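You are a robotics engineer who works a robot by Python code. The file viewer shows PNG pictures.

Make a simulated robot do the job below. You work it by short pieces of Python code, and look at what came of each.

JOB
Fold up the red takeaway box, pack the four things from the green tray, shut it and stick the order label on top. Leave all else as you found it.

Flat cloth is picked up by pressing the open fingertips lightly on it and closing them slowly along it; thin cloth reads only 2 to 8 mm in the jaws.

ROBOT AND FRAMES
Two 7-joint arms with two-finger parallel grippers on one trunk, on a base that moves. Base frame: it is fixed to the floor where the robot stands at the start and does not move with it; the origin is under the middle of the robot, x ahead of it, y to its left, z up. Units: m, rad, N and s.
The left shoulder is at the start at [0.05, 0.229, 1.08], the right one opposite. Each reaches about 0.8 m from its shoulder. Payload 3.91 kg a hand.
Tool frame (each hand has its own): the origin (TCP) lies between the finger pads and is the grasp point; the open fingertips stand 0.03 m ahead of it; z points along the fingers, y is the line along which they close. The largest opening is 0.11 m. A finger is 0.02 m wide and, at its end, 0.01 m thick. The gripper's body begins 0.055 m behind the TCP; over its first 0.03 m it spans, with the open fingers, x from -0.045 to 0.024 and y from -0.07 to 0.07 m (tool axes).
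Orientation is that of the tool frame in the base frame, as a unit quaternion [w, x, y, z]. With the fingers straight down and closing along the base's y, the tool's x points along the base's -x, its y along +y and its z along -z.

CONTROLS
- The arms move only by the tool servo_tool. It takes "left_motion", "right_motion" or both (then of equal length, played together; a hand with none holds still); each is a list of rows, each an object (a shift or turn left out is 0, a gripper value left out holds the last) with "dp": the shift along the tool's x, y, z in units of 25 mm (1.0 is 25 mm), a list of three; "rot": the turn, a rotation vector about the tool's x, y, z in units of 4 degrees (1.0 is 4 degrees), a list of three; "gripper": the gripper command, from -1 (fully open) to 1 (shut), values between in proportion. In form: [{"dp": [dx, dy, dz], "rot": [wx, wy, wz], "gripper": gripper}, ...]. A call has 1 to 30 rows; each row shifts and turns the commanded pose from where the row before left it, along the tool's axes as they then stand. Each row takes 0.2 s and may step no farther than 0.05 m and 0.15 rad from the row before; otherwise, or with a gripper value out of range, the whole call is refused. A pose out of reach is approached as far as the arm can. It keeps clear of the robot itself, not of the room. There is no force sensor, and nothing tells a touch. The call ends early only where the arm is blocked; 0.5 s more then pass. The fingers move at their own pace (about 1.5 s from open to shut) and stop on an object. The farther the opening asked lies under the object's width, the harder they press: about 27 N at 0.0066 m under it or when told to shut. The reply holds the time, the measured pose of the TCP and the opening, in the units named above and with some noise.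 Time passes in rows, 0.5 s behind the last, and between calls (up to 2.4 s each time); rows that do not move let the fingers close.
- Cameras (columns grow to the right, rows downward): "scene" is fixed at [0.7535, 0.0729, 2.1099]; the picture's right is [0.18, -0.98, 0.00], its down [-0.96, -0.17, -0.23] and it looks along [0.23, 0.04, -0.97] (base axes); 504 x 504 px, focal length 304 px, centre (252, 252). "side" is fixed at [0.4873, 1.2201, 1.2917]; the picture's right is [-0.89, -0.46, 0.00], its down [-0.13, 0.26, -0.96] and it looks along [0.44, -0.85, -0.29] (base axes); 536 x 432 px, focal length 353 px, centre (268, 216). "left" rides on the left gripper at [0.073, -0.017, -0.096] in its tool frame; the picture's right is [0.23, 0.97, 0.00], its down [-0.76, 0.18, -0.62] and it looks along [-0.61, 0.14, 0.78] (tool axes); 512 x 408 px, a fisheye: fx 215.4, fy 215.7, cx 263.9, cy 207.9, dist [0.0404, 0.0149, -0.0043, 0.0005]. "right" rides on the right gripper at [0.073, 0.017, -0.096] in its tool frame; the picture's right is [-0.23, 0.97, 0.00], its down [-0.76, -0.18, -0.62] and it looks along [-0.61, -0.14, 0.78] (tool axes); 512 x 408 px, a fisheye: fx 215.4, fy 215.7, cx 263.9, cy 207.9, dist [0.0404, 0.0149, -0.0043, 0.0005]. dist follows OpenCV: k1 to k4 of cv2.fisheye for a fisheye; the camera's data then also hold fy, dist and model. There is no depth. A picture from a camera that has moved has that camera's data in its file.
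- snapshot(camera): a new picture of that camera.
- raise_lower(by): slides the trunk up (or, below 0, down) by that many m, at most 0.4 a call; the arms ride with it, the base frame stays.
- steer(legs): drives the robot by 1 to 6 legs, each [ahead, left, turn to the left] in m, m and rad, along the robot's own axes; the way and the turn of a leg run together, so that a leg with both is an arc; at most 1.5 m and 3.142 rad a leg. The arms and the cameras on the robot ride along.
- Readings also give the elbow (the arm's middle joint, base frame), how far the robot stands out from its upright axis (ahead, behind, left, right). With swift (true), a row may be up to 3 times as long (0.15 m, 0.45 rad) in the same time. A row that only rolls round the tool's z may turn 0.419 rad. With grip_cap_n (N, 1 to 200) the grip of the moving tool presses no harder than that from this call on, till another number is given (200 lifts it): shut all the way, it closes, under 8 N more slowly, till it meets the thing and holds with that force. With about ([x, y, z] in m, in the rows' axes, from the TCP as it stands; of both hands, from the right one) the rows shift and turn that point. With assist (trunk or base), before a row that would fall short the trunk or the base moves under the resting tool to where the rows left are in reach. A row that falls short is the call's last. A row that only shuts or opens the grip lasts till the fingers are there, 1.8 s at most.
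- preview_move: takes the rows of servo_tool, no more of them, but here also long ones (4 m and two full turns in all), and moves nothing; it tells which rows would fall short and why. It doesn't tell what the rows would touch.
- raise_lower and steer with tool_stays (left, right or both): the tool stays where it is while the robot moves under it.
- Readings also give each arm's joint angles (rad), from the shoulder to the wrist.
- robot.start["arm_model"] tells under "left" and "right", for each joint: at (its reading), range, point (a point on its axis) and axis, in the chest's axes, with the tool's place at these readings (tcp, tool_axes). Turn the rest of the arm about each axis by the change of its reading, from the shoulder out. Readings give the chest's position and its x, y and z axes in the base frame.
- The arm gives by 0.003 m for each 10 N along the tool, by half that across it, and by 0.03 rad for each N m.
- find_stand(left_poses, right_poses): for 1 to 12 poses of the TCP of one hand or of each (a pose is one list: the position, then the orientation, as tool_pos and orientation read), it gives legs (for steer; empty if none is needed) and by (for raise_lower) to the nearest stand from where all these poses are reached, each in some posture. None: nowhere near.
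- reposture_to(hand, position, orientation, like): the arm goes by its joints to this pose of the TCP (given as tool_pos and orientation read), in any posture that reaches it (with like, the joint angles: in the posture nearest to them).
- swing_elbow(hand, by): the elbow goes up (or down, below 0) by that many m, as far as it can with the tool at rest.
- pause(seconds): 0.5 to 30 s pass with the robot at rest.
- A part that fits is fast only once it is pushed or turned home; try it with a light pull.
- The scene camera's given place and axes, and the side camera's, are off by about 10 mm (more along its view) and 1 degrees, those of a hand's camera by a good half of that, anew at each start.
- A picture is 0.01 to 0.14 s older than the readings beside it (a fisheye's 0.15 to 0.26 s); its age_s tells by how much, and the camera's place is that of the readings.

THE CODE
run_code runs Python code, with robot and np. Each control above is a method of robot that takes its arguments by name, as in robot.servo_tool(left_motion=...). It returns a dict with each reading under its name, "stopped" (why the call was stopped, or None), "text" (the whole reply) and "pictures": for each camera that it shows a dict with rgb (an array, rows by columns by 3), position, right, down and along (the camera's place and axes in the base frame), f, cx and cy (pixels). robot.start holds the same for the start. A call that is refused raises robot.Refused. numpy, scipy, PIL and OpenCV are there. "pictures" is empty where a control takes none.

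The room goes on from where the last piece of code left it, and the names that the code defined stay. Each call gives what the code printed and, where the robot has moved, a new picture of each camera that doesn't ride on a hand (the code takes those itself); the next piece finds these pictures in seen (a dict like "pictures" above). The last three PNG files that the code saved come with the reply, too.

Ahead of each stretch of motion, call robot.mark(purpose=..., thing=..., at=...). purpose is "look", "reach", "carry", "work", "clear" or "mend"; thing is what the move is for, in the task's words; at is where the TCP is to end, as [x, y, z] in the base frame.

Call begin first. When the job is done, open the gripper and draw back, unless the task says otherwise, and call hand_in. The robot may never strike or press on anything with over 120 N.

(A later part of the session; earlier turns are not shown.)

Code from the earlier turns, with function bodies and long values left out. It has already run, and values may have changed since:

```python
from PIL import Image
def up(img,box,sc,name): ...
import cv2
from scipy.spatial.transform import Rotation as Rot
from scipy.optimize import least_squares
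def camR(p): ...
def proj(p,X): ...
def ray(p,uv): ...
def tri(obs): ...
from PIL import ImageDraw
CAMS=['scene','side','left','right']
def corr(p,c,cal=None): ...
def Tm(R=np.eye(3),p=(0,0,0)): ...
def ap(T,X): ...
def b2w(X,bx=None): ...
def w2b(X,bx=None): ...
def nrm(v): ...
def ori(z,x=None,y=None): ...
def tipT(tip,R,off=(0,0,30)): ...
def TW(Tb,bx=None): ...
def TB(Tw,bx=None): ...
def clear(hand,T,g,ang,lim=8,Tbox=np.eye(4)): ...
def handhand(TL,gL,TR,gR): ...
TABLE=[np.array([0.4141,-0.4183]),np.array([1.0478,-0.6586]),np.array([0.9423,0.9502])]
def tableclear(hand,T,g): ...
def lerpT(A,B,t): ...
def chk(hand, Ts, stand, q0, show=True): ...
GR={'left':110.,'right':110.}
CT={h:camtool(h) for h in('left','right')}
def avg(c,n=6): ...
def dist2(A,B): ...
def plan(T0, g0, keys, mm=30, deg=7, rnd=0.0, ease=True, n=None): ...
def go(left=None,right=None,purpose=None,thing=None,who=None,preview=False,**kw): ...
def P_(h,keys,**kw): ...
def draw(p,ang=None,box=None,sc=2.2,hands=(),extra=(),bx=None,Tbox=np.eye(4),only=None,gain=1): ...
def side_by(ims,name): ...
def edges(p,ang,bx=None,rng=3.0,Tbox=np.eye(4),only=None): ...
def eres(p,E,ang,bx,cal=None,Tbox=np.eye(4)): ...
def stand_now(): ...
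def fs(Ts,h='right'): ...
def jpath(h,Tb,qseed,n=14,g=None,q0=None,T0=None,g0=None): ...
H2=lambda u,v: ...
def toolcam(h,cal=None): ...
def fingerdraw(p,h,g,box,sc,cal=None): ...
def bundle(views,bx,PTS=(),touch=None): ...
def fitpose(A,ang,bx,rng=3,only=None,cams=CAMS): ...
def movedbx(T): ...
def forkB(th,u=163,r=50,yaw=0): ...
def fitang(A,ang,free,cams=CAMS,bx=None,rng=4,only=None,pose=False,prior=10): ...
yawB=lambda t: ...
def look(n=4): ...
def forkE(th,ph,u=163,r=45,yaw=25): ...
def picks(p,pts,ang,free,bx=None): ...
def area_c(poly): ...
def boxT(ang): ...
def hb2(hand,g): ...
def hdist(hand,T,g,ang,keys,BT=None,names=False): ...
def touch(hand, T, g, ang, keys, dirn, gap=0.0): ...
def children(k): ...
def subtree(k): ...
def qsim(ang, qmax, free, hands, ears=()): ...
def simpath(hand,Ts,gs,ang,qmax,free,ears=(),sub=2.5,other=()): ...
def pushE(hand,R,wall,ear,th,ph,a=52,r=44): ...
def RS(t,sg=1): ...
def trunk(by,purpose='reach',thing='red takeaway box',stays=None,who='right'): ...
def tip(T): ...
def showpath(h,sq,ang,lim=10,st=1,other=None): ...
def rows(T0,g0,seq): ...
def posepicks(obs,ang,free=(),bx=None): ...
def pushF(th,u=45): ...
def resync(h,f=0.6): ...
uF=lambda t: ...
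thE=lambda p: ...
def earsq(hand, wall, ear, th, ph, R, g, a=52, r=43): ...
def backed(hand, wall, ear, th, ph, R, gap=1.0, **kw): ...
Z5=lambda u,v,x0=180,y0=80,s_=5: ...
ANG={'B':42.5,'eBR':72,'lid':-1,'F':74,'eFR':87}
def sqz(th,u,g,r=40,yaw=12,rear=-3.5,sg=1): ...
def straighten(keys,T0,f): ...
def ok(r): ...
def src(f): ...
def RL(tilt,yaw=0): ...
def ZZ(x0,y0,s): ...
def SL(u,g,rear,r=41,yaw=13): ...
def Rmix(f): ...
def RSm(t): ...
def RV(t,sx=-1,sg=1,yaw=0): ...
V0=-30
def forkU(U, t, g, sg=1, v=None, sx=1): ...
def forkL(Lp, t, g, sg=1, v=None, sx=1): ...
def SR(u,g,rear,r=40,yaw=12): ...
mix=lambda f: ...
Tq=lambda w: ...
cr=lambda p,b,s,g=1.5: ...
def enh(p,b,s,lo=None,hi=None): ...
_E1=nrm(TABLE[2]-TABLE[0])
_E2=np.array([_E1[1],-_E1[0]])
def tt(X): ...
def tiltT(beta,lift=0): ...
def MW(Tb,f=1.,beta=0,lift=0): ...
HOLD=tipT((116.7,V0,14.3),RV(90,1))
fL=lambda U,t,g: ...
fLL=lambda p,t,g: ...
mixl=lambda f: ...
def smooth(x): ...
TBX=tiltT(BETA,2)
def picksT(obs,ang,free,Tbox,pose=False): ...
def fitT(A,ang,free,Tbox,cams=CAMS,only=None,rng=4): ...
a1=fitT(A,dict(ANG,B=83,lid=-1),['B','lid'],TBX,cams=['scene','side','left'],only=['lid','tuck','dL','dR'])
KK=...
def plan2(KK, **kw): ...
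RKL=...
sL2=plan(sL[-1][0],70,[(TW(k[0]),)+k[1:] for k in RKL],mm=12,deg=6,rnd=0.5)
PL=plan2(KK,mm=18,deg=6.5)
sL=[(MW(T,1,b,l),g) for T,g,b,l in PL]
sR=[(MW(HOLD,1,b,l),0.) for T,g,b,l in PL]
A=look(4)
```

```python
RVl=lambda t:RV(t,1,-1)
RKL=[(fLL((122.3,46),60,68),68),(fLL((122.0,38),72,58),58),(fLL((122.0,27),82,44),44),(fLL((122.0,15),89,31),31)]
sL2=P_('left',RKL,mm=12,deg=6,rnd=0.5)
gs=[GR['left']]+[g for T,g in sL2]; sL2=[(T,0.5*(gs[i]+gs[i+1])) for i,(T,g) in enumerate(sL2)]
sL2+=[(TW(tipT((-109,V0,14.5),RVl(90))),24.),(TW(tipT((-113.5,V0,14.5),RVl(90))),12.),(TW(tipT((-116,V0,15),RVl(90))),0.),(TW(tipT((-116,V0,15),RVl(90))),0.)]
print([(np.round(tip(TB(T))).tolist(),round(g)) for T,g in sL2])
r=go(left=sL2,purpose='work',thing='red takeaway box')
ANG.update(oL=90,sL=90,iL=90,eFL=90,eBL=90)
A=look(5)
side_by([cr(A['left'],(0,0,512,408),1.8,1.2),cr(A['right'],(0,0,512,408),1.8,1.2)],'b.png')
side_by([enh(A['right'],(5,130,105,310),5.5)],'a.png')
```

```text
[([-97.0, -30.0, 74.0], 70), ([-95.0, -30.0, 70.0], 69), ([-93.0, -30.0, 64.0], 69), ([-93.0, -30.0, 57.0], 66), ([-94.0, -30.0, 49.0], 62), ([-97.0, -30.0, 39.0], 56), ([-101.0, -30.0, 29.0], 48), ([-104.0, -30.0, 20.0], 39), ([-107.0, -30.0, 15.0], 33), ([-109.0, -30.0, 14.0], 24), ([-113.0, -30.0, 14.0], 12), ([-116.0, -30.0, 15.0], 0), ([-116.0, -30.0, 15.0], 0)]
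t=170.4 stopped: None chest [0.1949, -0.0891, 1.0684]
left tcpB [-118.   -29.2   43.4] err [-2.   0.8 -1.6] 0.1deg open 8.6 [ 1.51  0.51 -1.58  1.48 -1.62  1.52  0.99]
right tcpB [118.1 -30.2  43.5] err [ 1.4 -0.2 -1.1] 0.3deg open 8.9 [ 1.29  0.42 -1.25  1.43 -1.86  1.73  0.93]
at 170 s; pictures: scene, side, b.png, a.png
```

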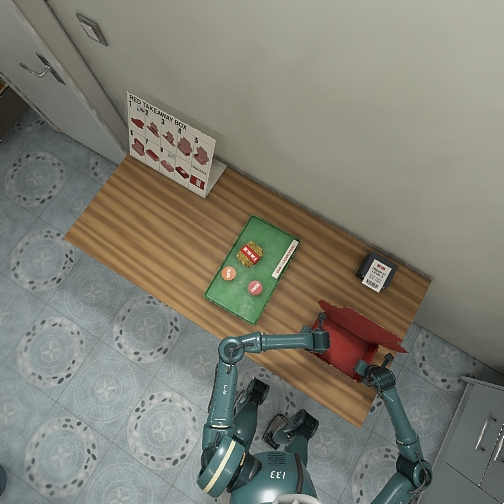

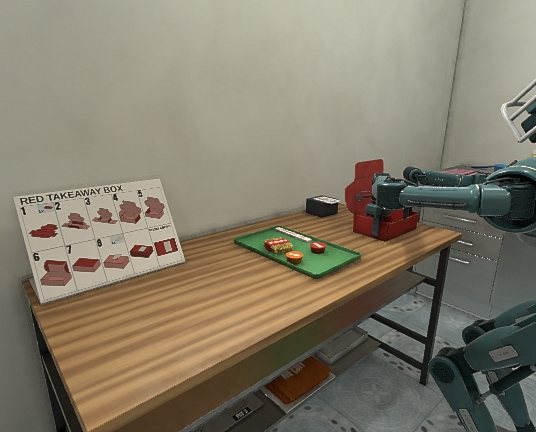

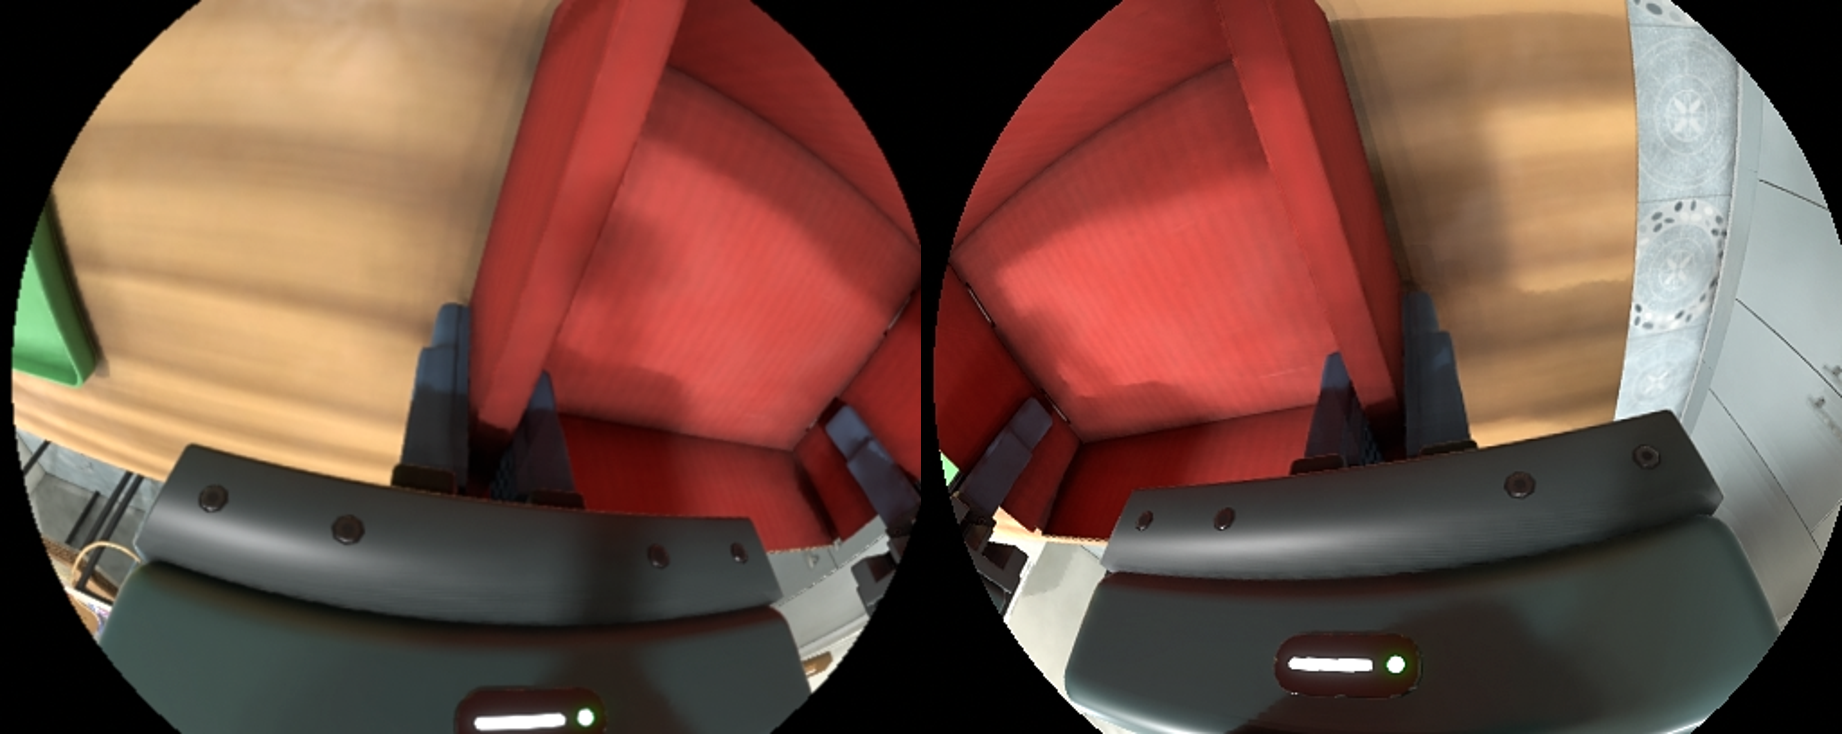

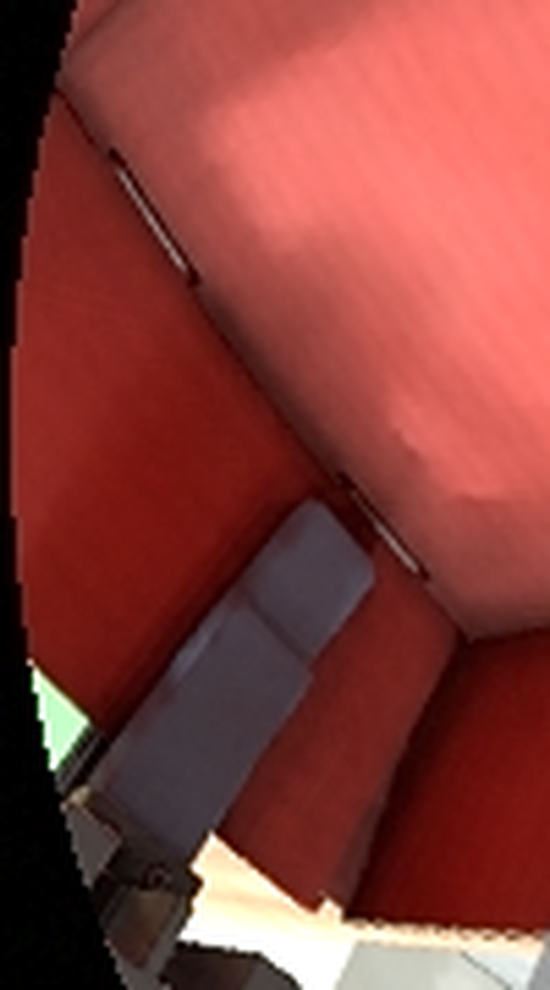

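```python
A0=look(8)
TL_=lambda u,w:TW(tipT((-u,V0,w),RVl(90))); TR_=lambda u,w:TW(tipT((u,V0,w),RV(90,1)))
pl_=[(116.5,11.5,0),(116.8,9.5,0),(117,13,20),(117,26,20),(117,50,20),(117.5,72,20),(120,83,20),(125.5,83,20),(126.5,77,20),(126.5,71.5,20),(126.5,68,20),(126.5,68,20)]
pr_=[(116.7,14.6,0),(116.7,14.6,0)]+pl_[2:]
sL=[(TL_(u,w),float(g)) for u,w,g in pl_]; sR=[(TR_(u,w),float(g)) for u,w,g in pr_]
showpath('left',sL[4:],ANG,lim=20,other=(TB(sR[-1][0]),20))
r=go(left=sL,right=sR,purpose='work',thing='red takeaway box',who='left')
A=look(8)
side_by([cr(A['left'],(0,0,512,408),1.8,1.2),cr(A['right'],(0,0,512,408),1.8,1.2)],'b.png')
side_by([enh(A0['right'],(5,130,105,310),4.5),enh(A['right'],(5,100,125,280),4.5),enh(A0['left'],(420,130,512,310),4.5),enh(A['left'],(400,100,512,280),4.5)],'a.png')
```

```text
[-117.  -30.   50.] 20 {'eFL': 'f+:10', 'oL': 'f-:8', 'sL': 'f+:6', 'iL': 'f+:8'} tab 51.5 108
[-117.  -30.   72.] 20 {'eFL': 'f+:11', 'oL': 'f-:8', 'sL': 'f+:6', 'iL': 'f+:7'} tab 73.5 108
[-120.  -30.   83.] 20 {'eFL': 'f+:17', 'oL': 'f+:15', 'sL': 'f+:13', 'iL': 'f+:12'} tab 84.5 110
[-126.  -30.   83.] 20 {'eFL': 'f+:16', 'oL': 'f+:12', 'sL': 'f+:13', 'iL': 'f+:11'} tab 84.5 116
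[-126.  -30.   77.] 20 {'eFL': 'f+:10', 'oL': 'f+:6', 'sL': 'f+:7', 'iL': 'f+:5'} tab 78.5 117
[-126.  -30.   72.] 20 {'eFL': 'f+:4', 'oL': 'f+:3', 'sL': 'f+:1', 'iL': 'f+:-0'} tab 73.0 117
[-126.  -30.   68.] 20 {'eFL': 'f+:1', 'oL': 'f+:3', 'sL': 'f+:-2', 'iL': 'f+:-2'} tab 69.5 117
[-126.  -30.   68.] 20 {'eFL': 'f+:1', 'oL': 'f+:3', 'sL': 'f+:-2', 'iL': 'f+:-2'} tab 69.5 117
t=172.9 stopped: None chest [0.1936, -0.0887, 1.0688]
left tcpB [-126.5  -29.9  105.6] err [0.  0.1 7.6] 0.7deg open 19.6 [ 1.6   0.54 -1.52  1.5  -1.55  1.62  0.98]
right tcpB [126.1 -29.8 103.7] err [-0.4  0.2  5.7] 0.6deg open 19.7 [ 1.47  0.46 -1.33  1.44 -1.68  1.74  0.95]
at 173 s; pictures: scene, side, b.png, a.png
```

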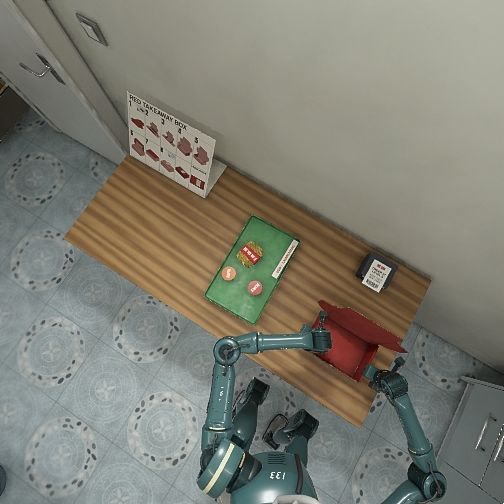

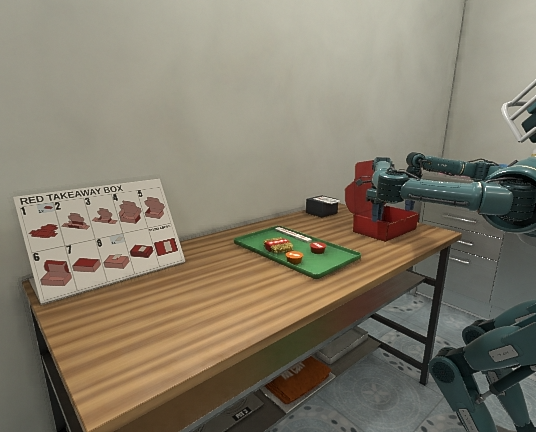

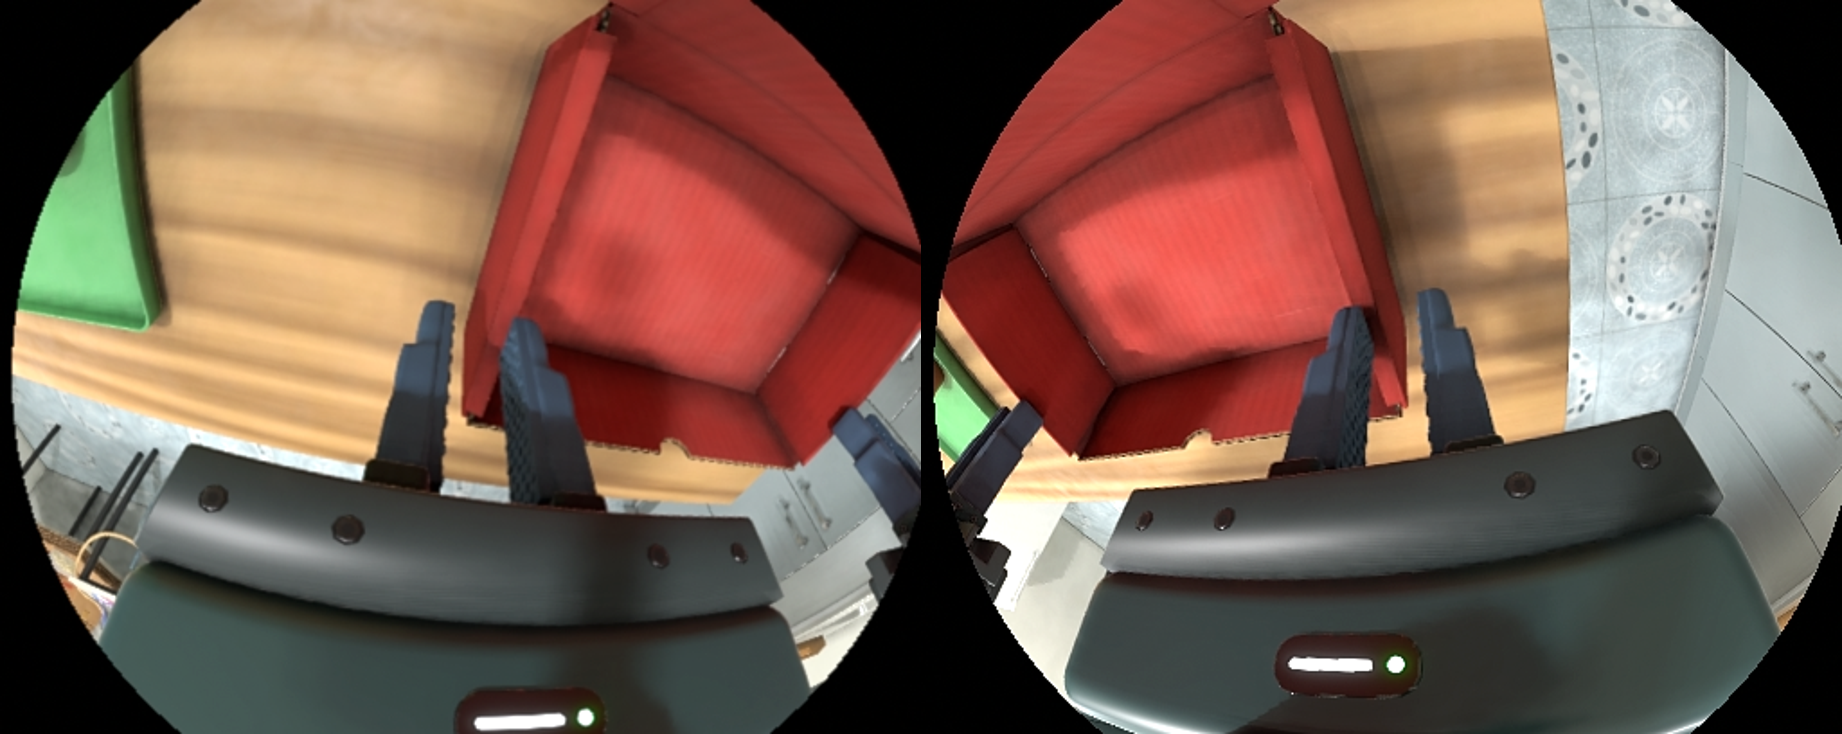

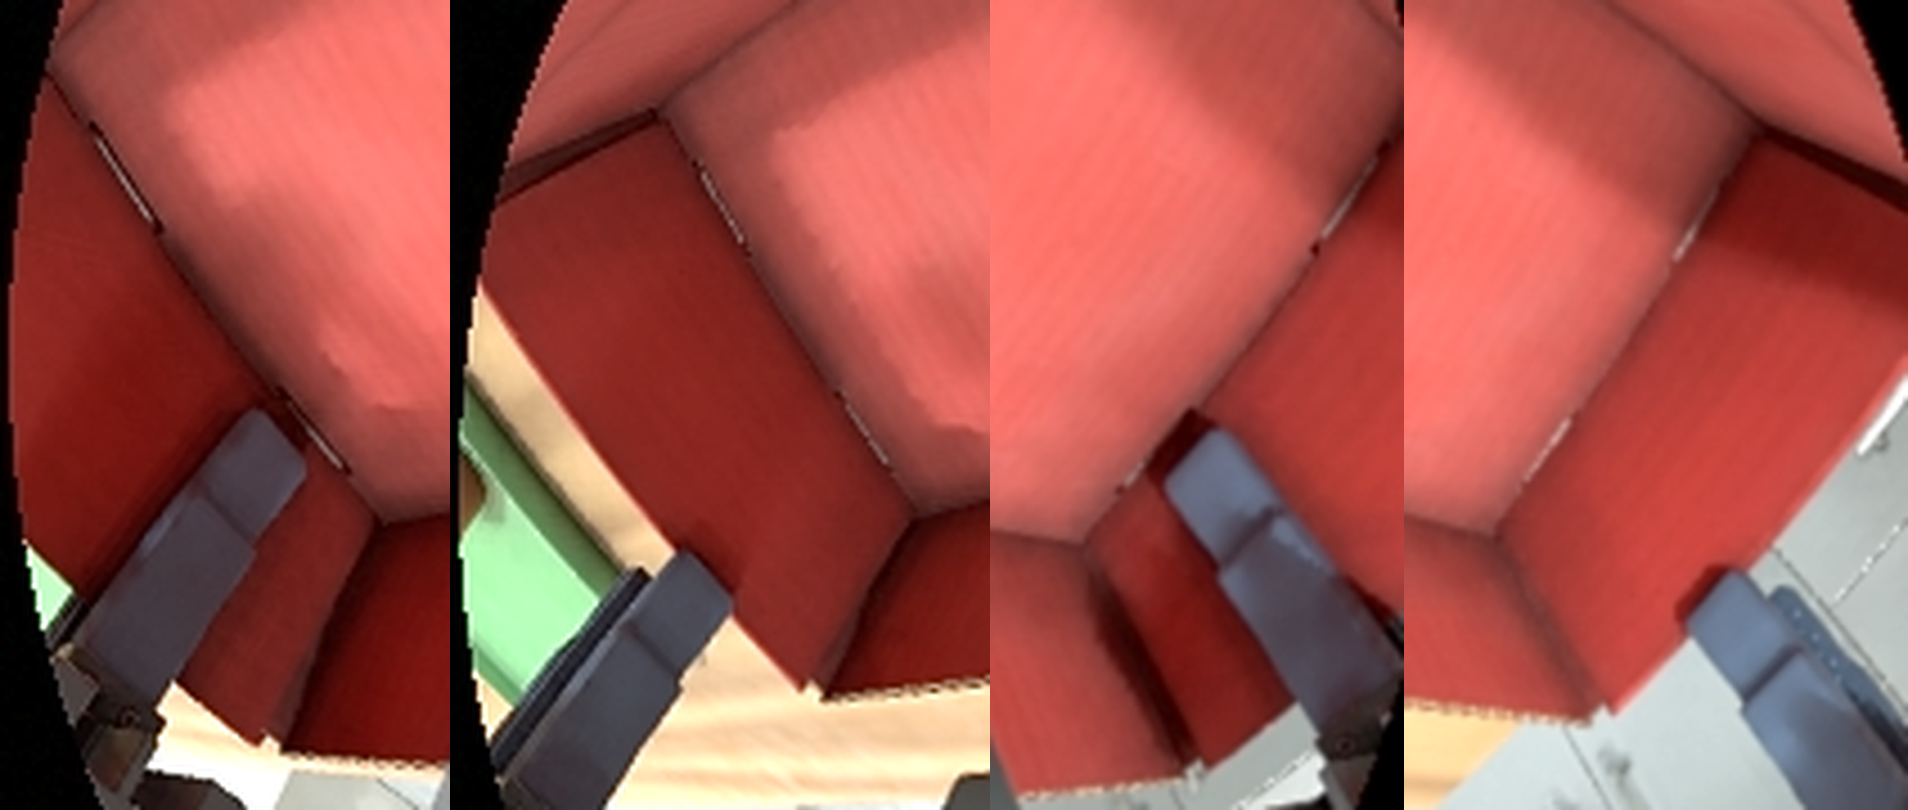

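```python
A=look(20)
for h in('left','right'):
    p=A[h]; T=Tm(camR(p),p['position'])@np.linalg.inv(CT[h]); print(h,'tip',np.round(tip(TB(T)),2))
def rect3(p,O,ex,ey,xr,yr,res=0.25,gain=1.5):
    q=corr(p,p['name']); xs=np.arange(xr[0],xr[1],res); ys=np.arange(yr[1],yr[0],-res); XX,YY=np.meshgrid(xs,ys)
    X=np.array(O,float)+XX[...,None]*np.array(ex,float)+YY[...,None]*np.array(ey,float); uv=proj(q,b2w(X.reshape(-1,3))).reshape(len(ys),len(xs),2).astype(np.float32)
    return Image.fromarray(np.clip(cv2.remap(p['rgb'].astype(np.float32),uv[...,0],uv[...,1],cv2.INTER_CUBIC)*gain,0,255).astype(np.uint8))
def stack(ims,name):
    W=max(i.width for i in ims);H=sum(i.height for i in ims); I=Image.new('RGB',(W,H)); y=0
    for i in ims: I.paste(i,(0,y)); y+=i.height
    I.save(name)
stack([rect3(A['right'],(-113.6,0,0),(0,1,0),(0,0,1),(-85,85),(-10,14),0.11,1.7),rect3(A0['right'],(-113.6,0,0),(0,1,0),(0,0,1),(-85,85),(-10,14),0.11,1.7),rect3(A['left'],(113.6,0,0),(0,1,0),(0,0,1),(-85,85),(-10,14),0.11,1.5),rect3(A0['left'],(113.6,0,0),(0,1,0),(0,0,1),(-85,85),(-10,14),0.11,1.5)],'a.png')
stack([rect3(A['right'],(-113.6,0,0),(0,1,0),(0,0,1),(-85,85),(55,90),0.11,1.5),rect3(A['left'],(113.6,0,0),(0,1,0),(0,0,1),(-85,85),(55,90),0.11,1.3)],'b.png')
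side_by([cr(A['left'],(240,0,360,250),4,1.3),cr(A['right'],(170,0,290,250),4,1.3)],'c.png')
```

```text
left tip [-127.08  -28.92   75.03]
right tip [127.06 -31.    71.78]
at 173 s; pictures: a.png, b.png, c.png
```

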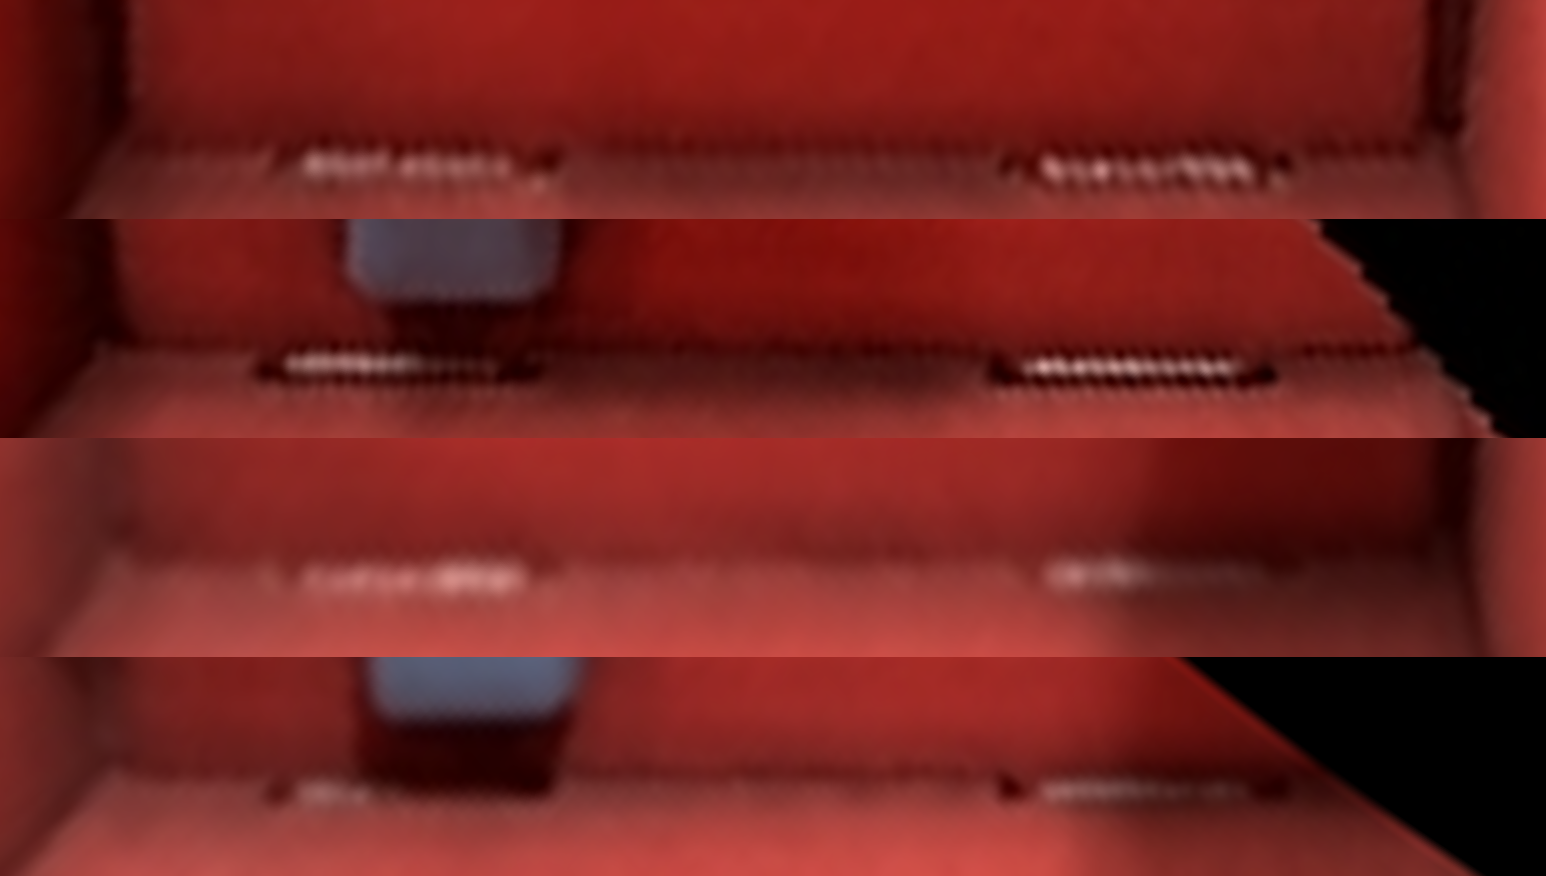

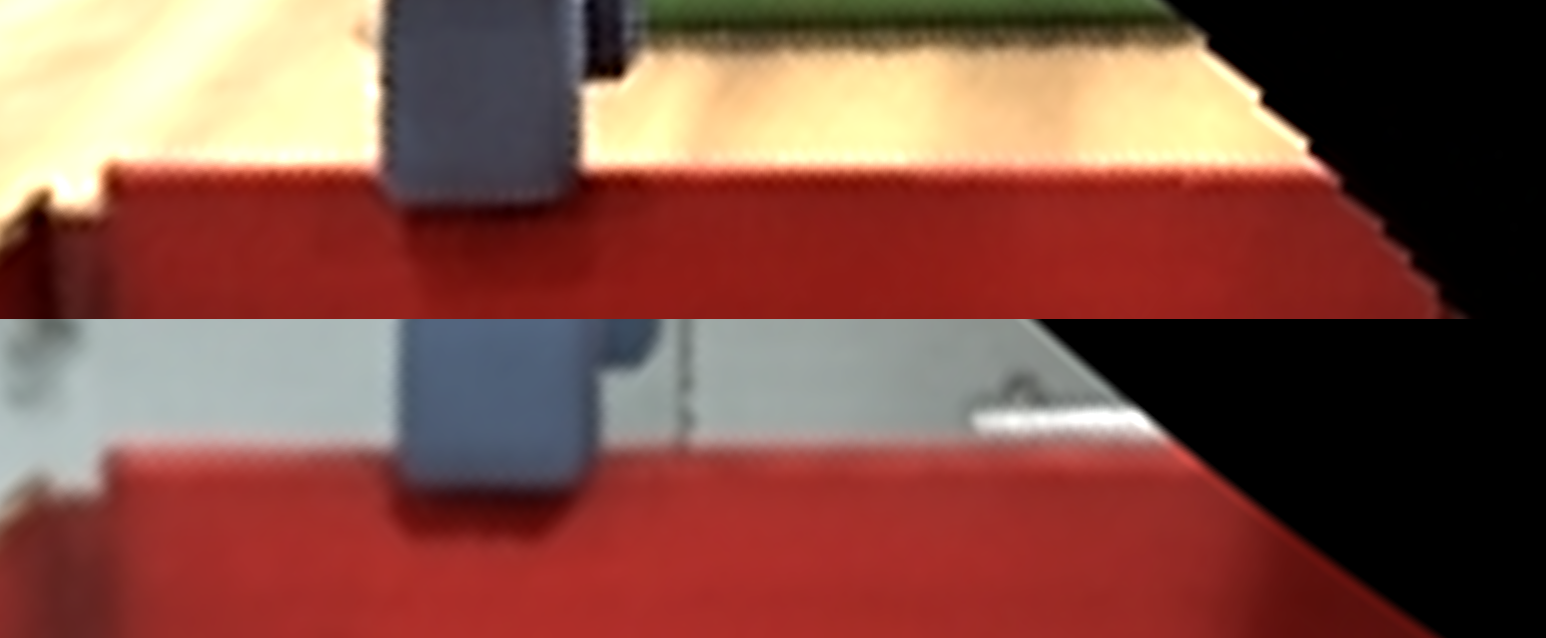

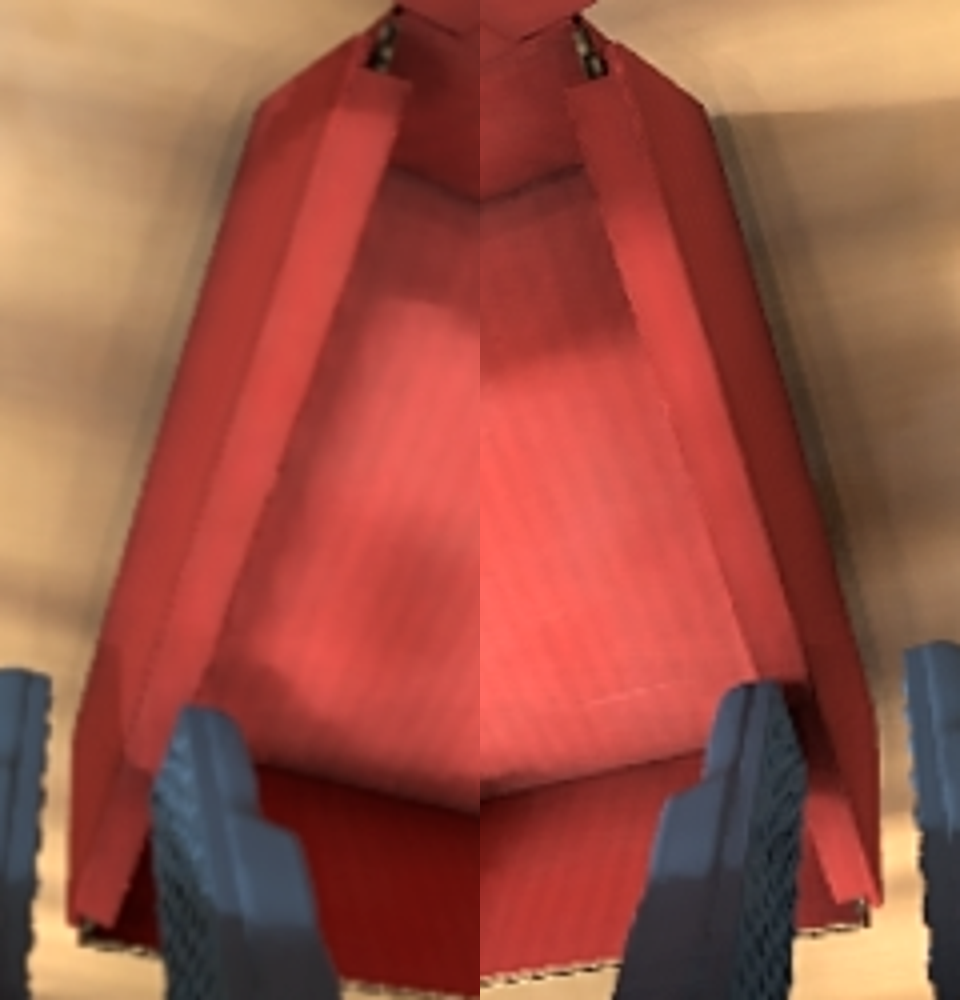

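```python
S=avg('scene',30); D=avg('side',30)
def t2w(t1,t2,z): xy=TABLE[0]+_E1*t1+_E2*t2; return np.array([xy[0],xy[1],z])
def rectT(p,t1r,t2r,z,res=0.0005,gain=1.2,grid=0.05):
    q=corr(p,p['name']); a=np.arange(t1r[1],t1r[0],-res); b=np.arange(t2r[1],t2r[0],-res); AA,BB=np.meshgrid(a,b)
    X=np.c_[(TABLE[0]+AA.reshape(-1,1)*_E1+BB.reshape(-1,1)*_E2),np.full(AA.size,z)]; uv=proj(q,X).reshape(len(b),len(a),2).astype(np.float32)
    im=Image.fromarray(np.clip(cv2.remap(p['rgb'].astype(np.float32),uv[...,0],uv[...,1],cv2.INTER_CUBIC)*gain,0,255).astype(np.uint8)); d=ImageDraw.Draw(im)
    if grid:
        for x in np.arange(np.ceil(t1r[0]/grid)*grid,t1r[1],grid):
            for y in np.arange(np.ceil(t2r[0]/grid)*grid,t2r[1],grid):
                px,py=(t1r[1]-x)/res,(t2r[1]-y)/res; d.line([(px-3,py),(px+3,py)],fill=(0,255,255)); d.line([(px,py-3),(px,py+3)],fill=(0,255,255))
            d.text(((t1r[1]-x)/res+2,2),'%.2f'%x,fill=(255,255,0))
        for y in np.arange(np.ceil(t2r[0]/grid)*grid,t2r[1],grid): d.text((2,(t2r[1]-y)/res),'%.2f'%y,fill=(255,255,0))
    return im
side_by([rectT(S,(0.5,0.9),(0.08,0.6),0.83)],'a.png')
side_by([cr(D,(225,215,370,290),11,1.2)],'b.png')
side_by([rectT(S,(0.1,0.36),(0.44,0.69),0.872,0.0004),cr(D,(295,185,350,225),15,1.3)],'c.png')
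```

```text
at 173 s; pictures: a.png, b.png, c.png
```

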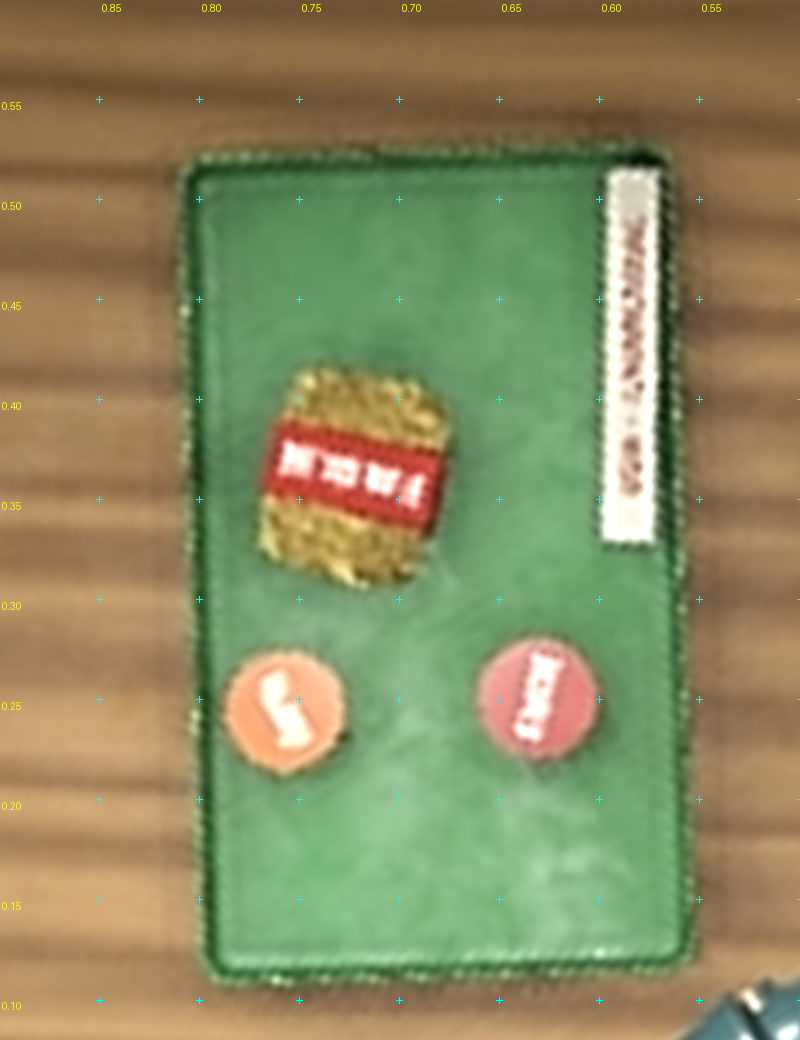

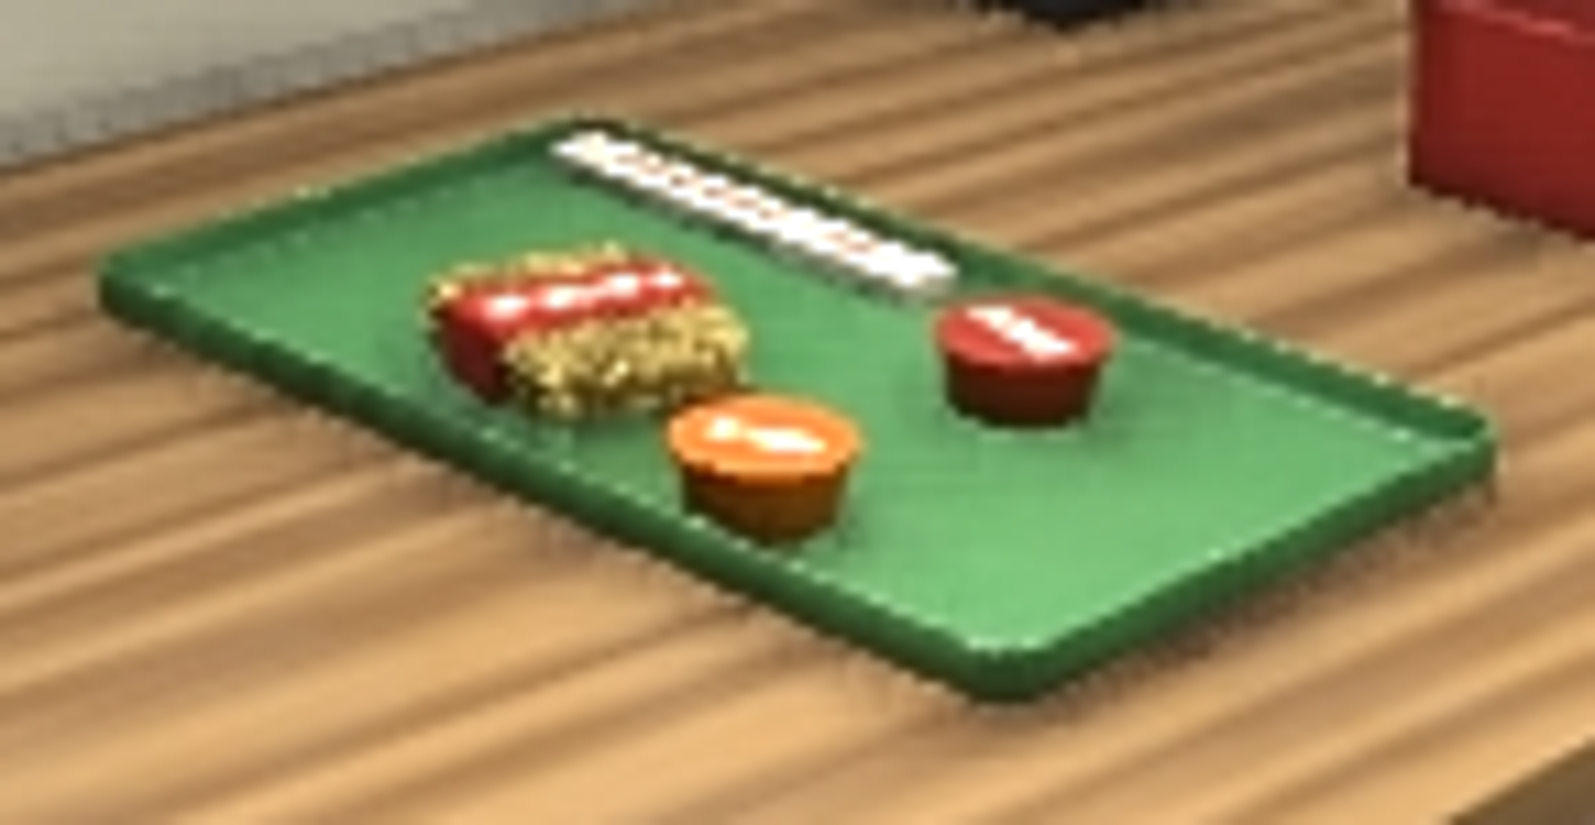

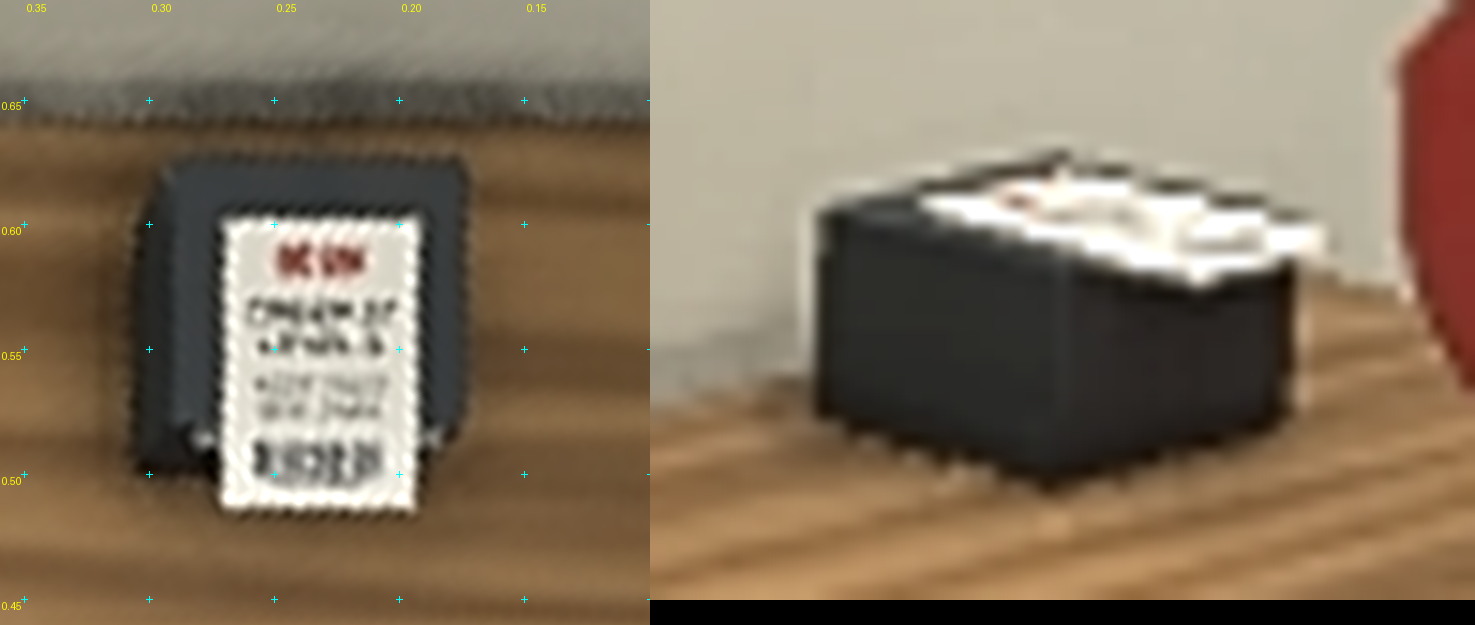

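```python
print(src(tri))
Sq=corr(S,'scene'); Dq=corr(D,'side')
def sA(px,py,z=0.83,t1=0.9,t2=0.6,res=0.0005): return proj(Sq,t2w(t1-px*res,t2-py*res,z))[0]
zd=ZZ(225,215,11); zp=ZZ(295,185,15)
def T2(a,b):
    o=[];Am=np.zeros((3,3));bb=np.zeros(3)
    for q,uv in((Sq,a),(Dq,b)):
        d=nrm(np.ravel(ray(q,uv))); M=np.eye(3)-np.outer(d,d); Am+=M; bb+=M@np.array(q['position'])
    X=np.linalg.solve(Am,bb); return X,np.round(np.r_[proj(Sq,X)[0]-a,proj(Dq,X)[0]-b],1)
for n,a,b in [('red',sA(538,698),zd(1025,334)),('orange',sA(285,712),zd(764,434)),('noodle',sA(354,473),zd(578,291)),('cutF',sA(629,543),zd(930,280)),('cutB',sA(634,168),zd(572,141)),
              ('trayFL',sA(215,975),zd(1000,655)),('trayFR',sA(688,958),zd(1490,425)),('trayBL',sA(187,163),zd(103,268)),('trayBR',sA(668,152),zd(585,117)),
              ('labFL',sA(222,508,0.872,0.36,0.69,0.0004),zp(1195-650,283)),('labFR',sA(415,510,0.872,0.36,0.69,0.0004),zp(1325-650,236)),('labBL',sA(223,220,0.872,0.36,0.69,0.0004),zp(918-650,200))]:
    X,e=T2(a,b); print(n,np.round(X,4),tt(X),e)
```

```text
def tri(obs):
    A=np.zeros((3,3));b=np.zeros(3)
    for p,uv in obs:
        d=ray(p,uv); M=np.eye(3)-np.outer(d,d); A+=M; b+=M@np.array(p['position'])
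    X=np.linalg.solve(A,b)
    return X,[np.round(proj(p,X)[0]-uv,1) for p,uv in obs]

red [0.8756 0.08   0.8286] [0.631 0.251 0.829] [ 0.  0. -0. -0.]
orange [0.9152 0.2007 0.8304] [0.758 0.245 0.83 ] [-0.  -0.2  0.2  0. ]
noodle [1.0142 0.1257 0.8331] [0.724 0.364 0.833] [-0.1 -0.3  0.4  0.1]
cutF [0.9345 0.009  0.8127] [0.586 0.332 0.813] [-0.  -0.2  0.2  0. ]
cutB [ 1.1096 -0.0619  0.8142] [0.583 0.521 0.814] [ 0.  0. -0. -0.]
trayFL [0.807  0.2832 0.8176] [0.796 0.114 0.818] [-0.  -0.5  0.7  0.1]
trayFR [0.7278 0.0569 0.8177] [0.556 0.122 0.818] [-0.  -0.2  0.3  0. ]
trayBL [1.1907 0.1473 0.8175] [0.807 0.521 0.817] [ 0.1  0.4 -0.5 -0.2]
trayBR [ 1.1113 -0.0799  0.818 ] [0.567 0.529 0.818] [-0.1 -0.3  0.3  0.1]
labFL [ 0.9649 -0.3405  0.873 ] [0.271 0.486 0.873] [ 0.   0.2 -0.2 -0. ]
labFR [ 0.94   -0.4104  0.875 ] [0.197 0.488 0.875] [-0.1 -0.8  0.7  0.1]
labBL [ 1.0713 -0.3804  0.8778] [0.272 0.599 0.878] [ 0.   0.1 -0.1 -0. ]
at 173 s; pictures: none, as the robot has not moved
```

```python
def RZ(az,tilt=0,tdir=90):
    # tool down; camera side (x) at azimuth az (deg from +u); fingers tilted by 'tilt' toward azimuth tdir
    R=ori((0,0,-1),x=(np.cos(np.radians(az)),np.sin(np.radians(az)),0)); ax=np.array([np.sin(np.radians(tdir)),-np.cos(np.radians(tdir)),0])
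    return Rot.from_rotvec(ax*np.radians(tilt)).as_matrix()@R
IT={k:w2b(v) for k,v in dict(red=(0.8756,0.08,0.8286),orange=(0.9152,0.2007,0.8304),noodle=(1.0132,0.1240,0.8331),cut=(1.022,-0.0265,0.8135)).items()}
print({k:np.round(v) for k,v in IT.items()})
PK=dict(noodle=tipT((IT['noodle'][0],IT['noodle'][1],7),RZ(-101)),red=tipT((IT['red'][0],IT['red'][1],7),RZ(-90)),orange=tipT((IT['orange'][0],IT['orange'][1],7),RZ(-110)),cut=tipT((IT['cut'][0],IT['cut'][1]-10,2),RZ(-90)))
PLC=dict(noodle=tipT((-42,2,7),RZ(-90)),red=tipT((58,34,7),RZ(-90)),orange=tipT((58,-31,7),RZ(-90)),cut=tipT((0,-38,33),RZ(0)))
print(fs(list(PK.values())+list(PLC.values()),'left'))
st0=stand_now(); print(st0,tt([st0[0],st0[1],0]))
for dt1,dt2 in((0.08,0.10),(0.10,0.13),(0.12,0.15)):
    xy=np.array(st0[:2])+_E1*dt1+_E2*dt2; print('stand',dt1,dt2)
    chk('left',[TW(T) for T in list(PK.values())+list(PLC.values())],(xy[0],xy[1],st0[2],1.07),[1.5,.5,-1.5,1.2,-1.6,1.5,-1.8])
side_by([cr(S,(170,330,450,504),5,1.5)],'a.png'); side_by([cr(D,(330,215,536,432),4.5,1.5)],'b.png')
```

```text
{'red': array([-408.,   24.,   26.]), 'orange': array([-535.,   16.,   28.]), 'noodle': array([-500.,  135.,   30.]), 'cut': array([-363.,  199.,   11.])}
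legs: [[0.075, 0.075, 0.0], [0.0, 0.0, -0.524]] by: 0.0
(0.1936, -0.0887, np.float64(-0.3975911123824626), 1.0688) [ 0.228 -0.324  0.   ]
stand 0.08 0.1
[ 1.5   0.82 -1.59  0.92 -1.57  1.49 -2.98] err 0.000 0.23 marg 0.02 j7 elb [ 0.28  0.44 -0.02] wr [ 0.58  0.43 -0.04]
[ 1.51  1.09 -1.62  1.71 -1.61  1.47 -2.5 ] err 0.000 0.00 marg 0.50 j7 elb [ 0.21  0.49 -0.01] wr [ 0.47  0.34 -0.04]
[ 1.48  1.27 -1.58  1.52 -1.59  1.47 -2.98] err 0.000 0.23 marg 0.02 j7 elb [ 0.16  0.52 -0.01] wr [ 0.46  0.46 -0.04]
[ 1.51  0.45 -1.61  0.69 -1.56  1.48 -2.88] err 0.000 0.00 marg 0.12 j7 elb [ 0.34  0.35 -0.02] wr [ 0.63  0.3  -0.05]
[ 1.59  0.14 -1.72  1.47 -1.54  1.42 -1.8 ] err 0.000 0.00 marg 0.54 j2 elb [0.36 0.25 0.  ] wr [ 0.45 -0.03 -0.04]
[ 1.55 -0.24 -1.69  0.91 -1.52  1.47 -1.97] err 0.000 0.00 marg 0.16 j2 elb [ 0.35  0.14 -0.01] wr [ 0.49 -0.13 -0.04]
[ 1.58 -0.16 -1.72  1.25 -1.51  1.43 -1.71] err 0.000 0.00 marg 0.24 j2 elb [0.35 0.16 0.  ] wr [ 0.42 -0.13 -0.04]
[ 1.68  0.03 -1.75  1.51 -1.45  1.41 -0.09] err 0.000 0.00 marg 0.44 j2 elb [0.36 0.22 0.03] wr [ 0.41 -0.07 -0.01]
stand 0.1 0.13
[ 1.51  0.93 -1.6   1.18 -1.57  1.48 -2.98] err 0.000 0.08 marg 0.02 j7 elb [ 0.25  0.46 -0.01] wr [ 0.55  0.41 -0.04]
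[ 1.5   1.13 -1.62  1.85 -1.63  1.48 -2.39] err 0.000 0.00 marg 0.53 j6 elb [ 0.2   0.5  -0.01] wr [ 0.44  0.32 -0.04]
[ 1.45  1.34 -1.56  1.69 -1.61  1.47 -2.98] err 0.000 0.14 marg 0.02 j7 elb [ 0.14  0.53 -0.01] wr [ 0.43  0.44 -0.04]
[ 1.52  0.57 -1.63  0.99 -1.56  1.47 -2.7 ] err 0.000 0.00 marg 0.30 j7 elb [ 0.32  0.38 -0.02] wr [ 0.6   0.27 -0.05]
[ 1.6   0.1  -1.73  1.53 -1.54  1.41 -1.69] err 0.000 0.00 marg 0.50 j2 elb [0.36 0.24 0.01] wr [ 0.42 -0.05 -0.04]
[ 1.55 -0.27 -1.7   0.98 -1.52  1.46 -1.87] err 0.000 0.00 marg 0.13 j2 elb [ 0.34  0.13 -0.01] wr [ 0.46 -0.15 -0.04]
[ 1.58 -0.21 -1.72  1.28 -1.51  1.43 -1.63] err 0.000 0.00 marg 0.19 j2 elb [0.35 0.14 0.  ] wr [ 0.39 -0.15 -0.04]
[ 1.69 -0.02 -1.74  1.55 -1.44  1.4   0.  ] err 0.000 0.00 marg 0.38 j2 elb [0.36 0.2  0.03] wr [ 0.38 -0.09 -0.01]
stand 0.12 0.15
[ 1.51  0.98 -1.6   1.33 -1.58  1.48 -2.96] err 0.000 0.00 marg 0.05 j7 elb [ 0.24  0.47 -0.01] wr [ 0.53  0.39 -0.04]
[ 1.5   1.13 -1.62  1.95 -1.64  1.48 -2.3 ] err 0.000 0.00 marg 0.53 j6 elb [ 0.2   0.5  -0.01] wr [ 0.42  0.3  -0.04]
[ 1.43  1.38 -1.54  1.81 -1.62  1.47 -2.98] err 0.000 0.05 marg 0.02 j7 elb [ 0.13  0.53 -0.01] wr [ 0.41  0.42 -0.04]
[ 1.52  0.6  -1.64  1.14 -1.57  1.47 -2.59] err 0.000 0.00 marg 0.42 j7 elb [ 0.32  0.39 -0.01] wr [ 0.58  0.25 -0.05]
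[ 1.6   0.04 -1.73  1.54 -1.53  1.41 -1.63] err 0.000 0.00 marg 0.45 j2 elb [0.36 0.22 0.01] wr [ 0.4  -0.07 -0.04]
[ 1.55 -0.32 -1.69  0.98 -1.52  1.46 -1.82] err 0.000 0.00 marg 0.08 j2 elb [ 0.34  0.11 -0.01] wr [ 0.44 -0.17 -0.04]
[ 1.58 -0.28 -1.71  1.26 -1.52  1.43 -1.58] err 0.000 0.00 marg 0.12 j2 elb [ 0.34  0.12 -0.  ] wr [ 0.37 -0.17 -0.04]
[ 1.69 -0.09 -1.73  1.54 -1.45  1.4   0.06] err 0.000 0.00 marg 0.32 j2 elb [0.36 0.18 0.03] wr [ 0.36 -0.11 -0.01]
at 173 s; pictures: scene, side, a.png, b.png
```

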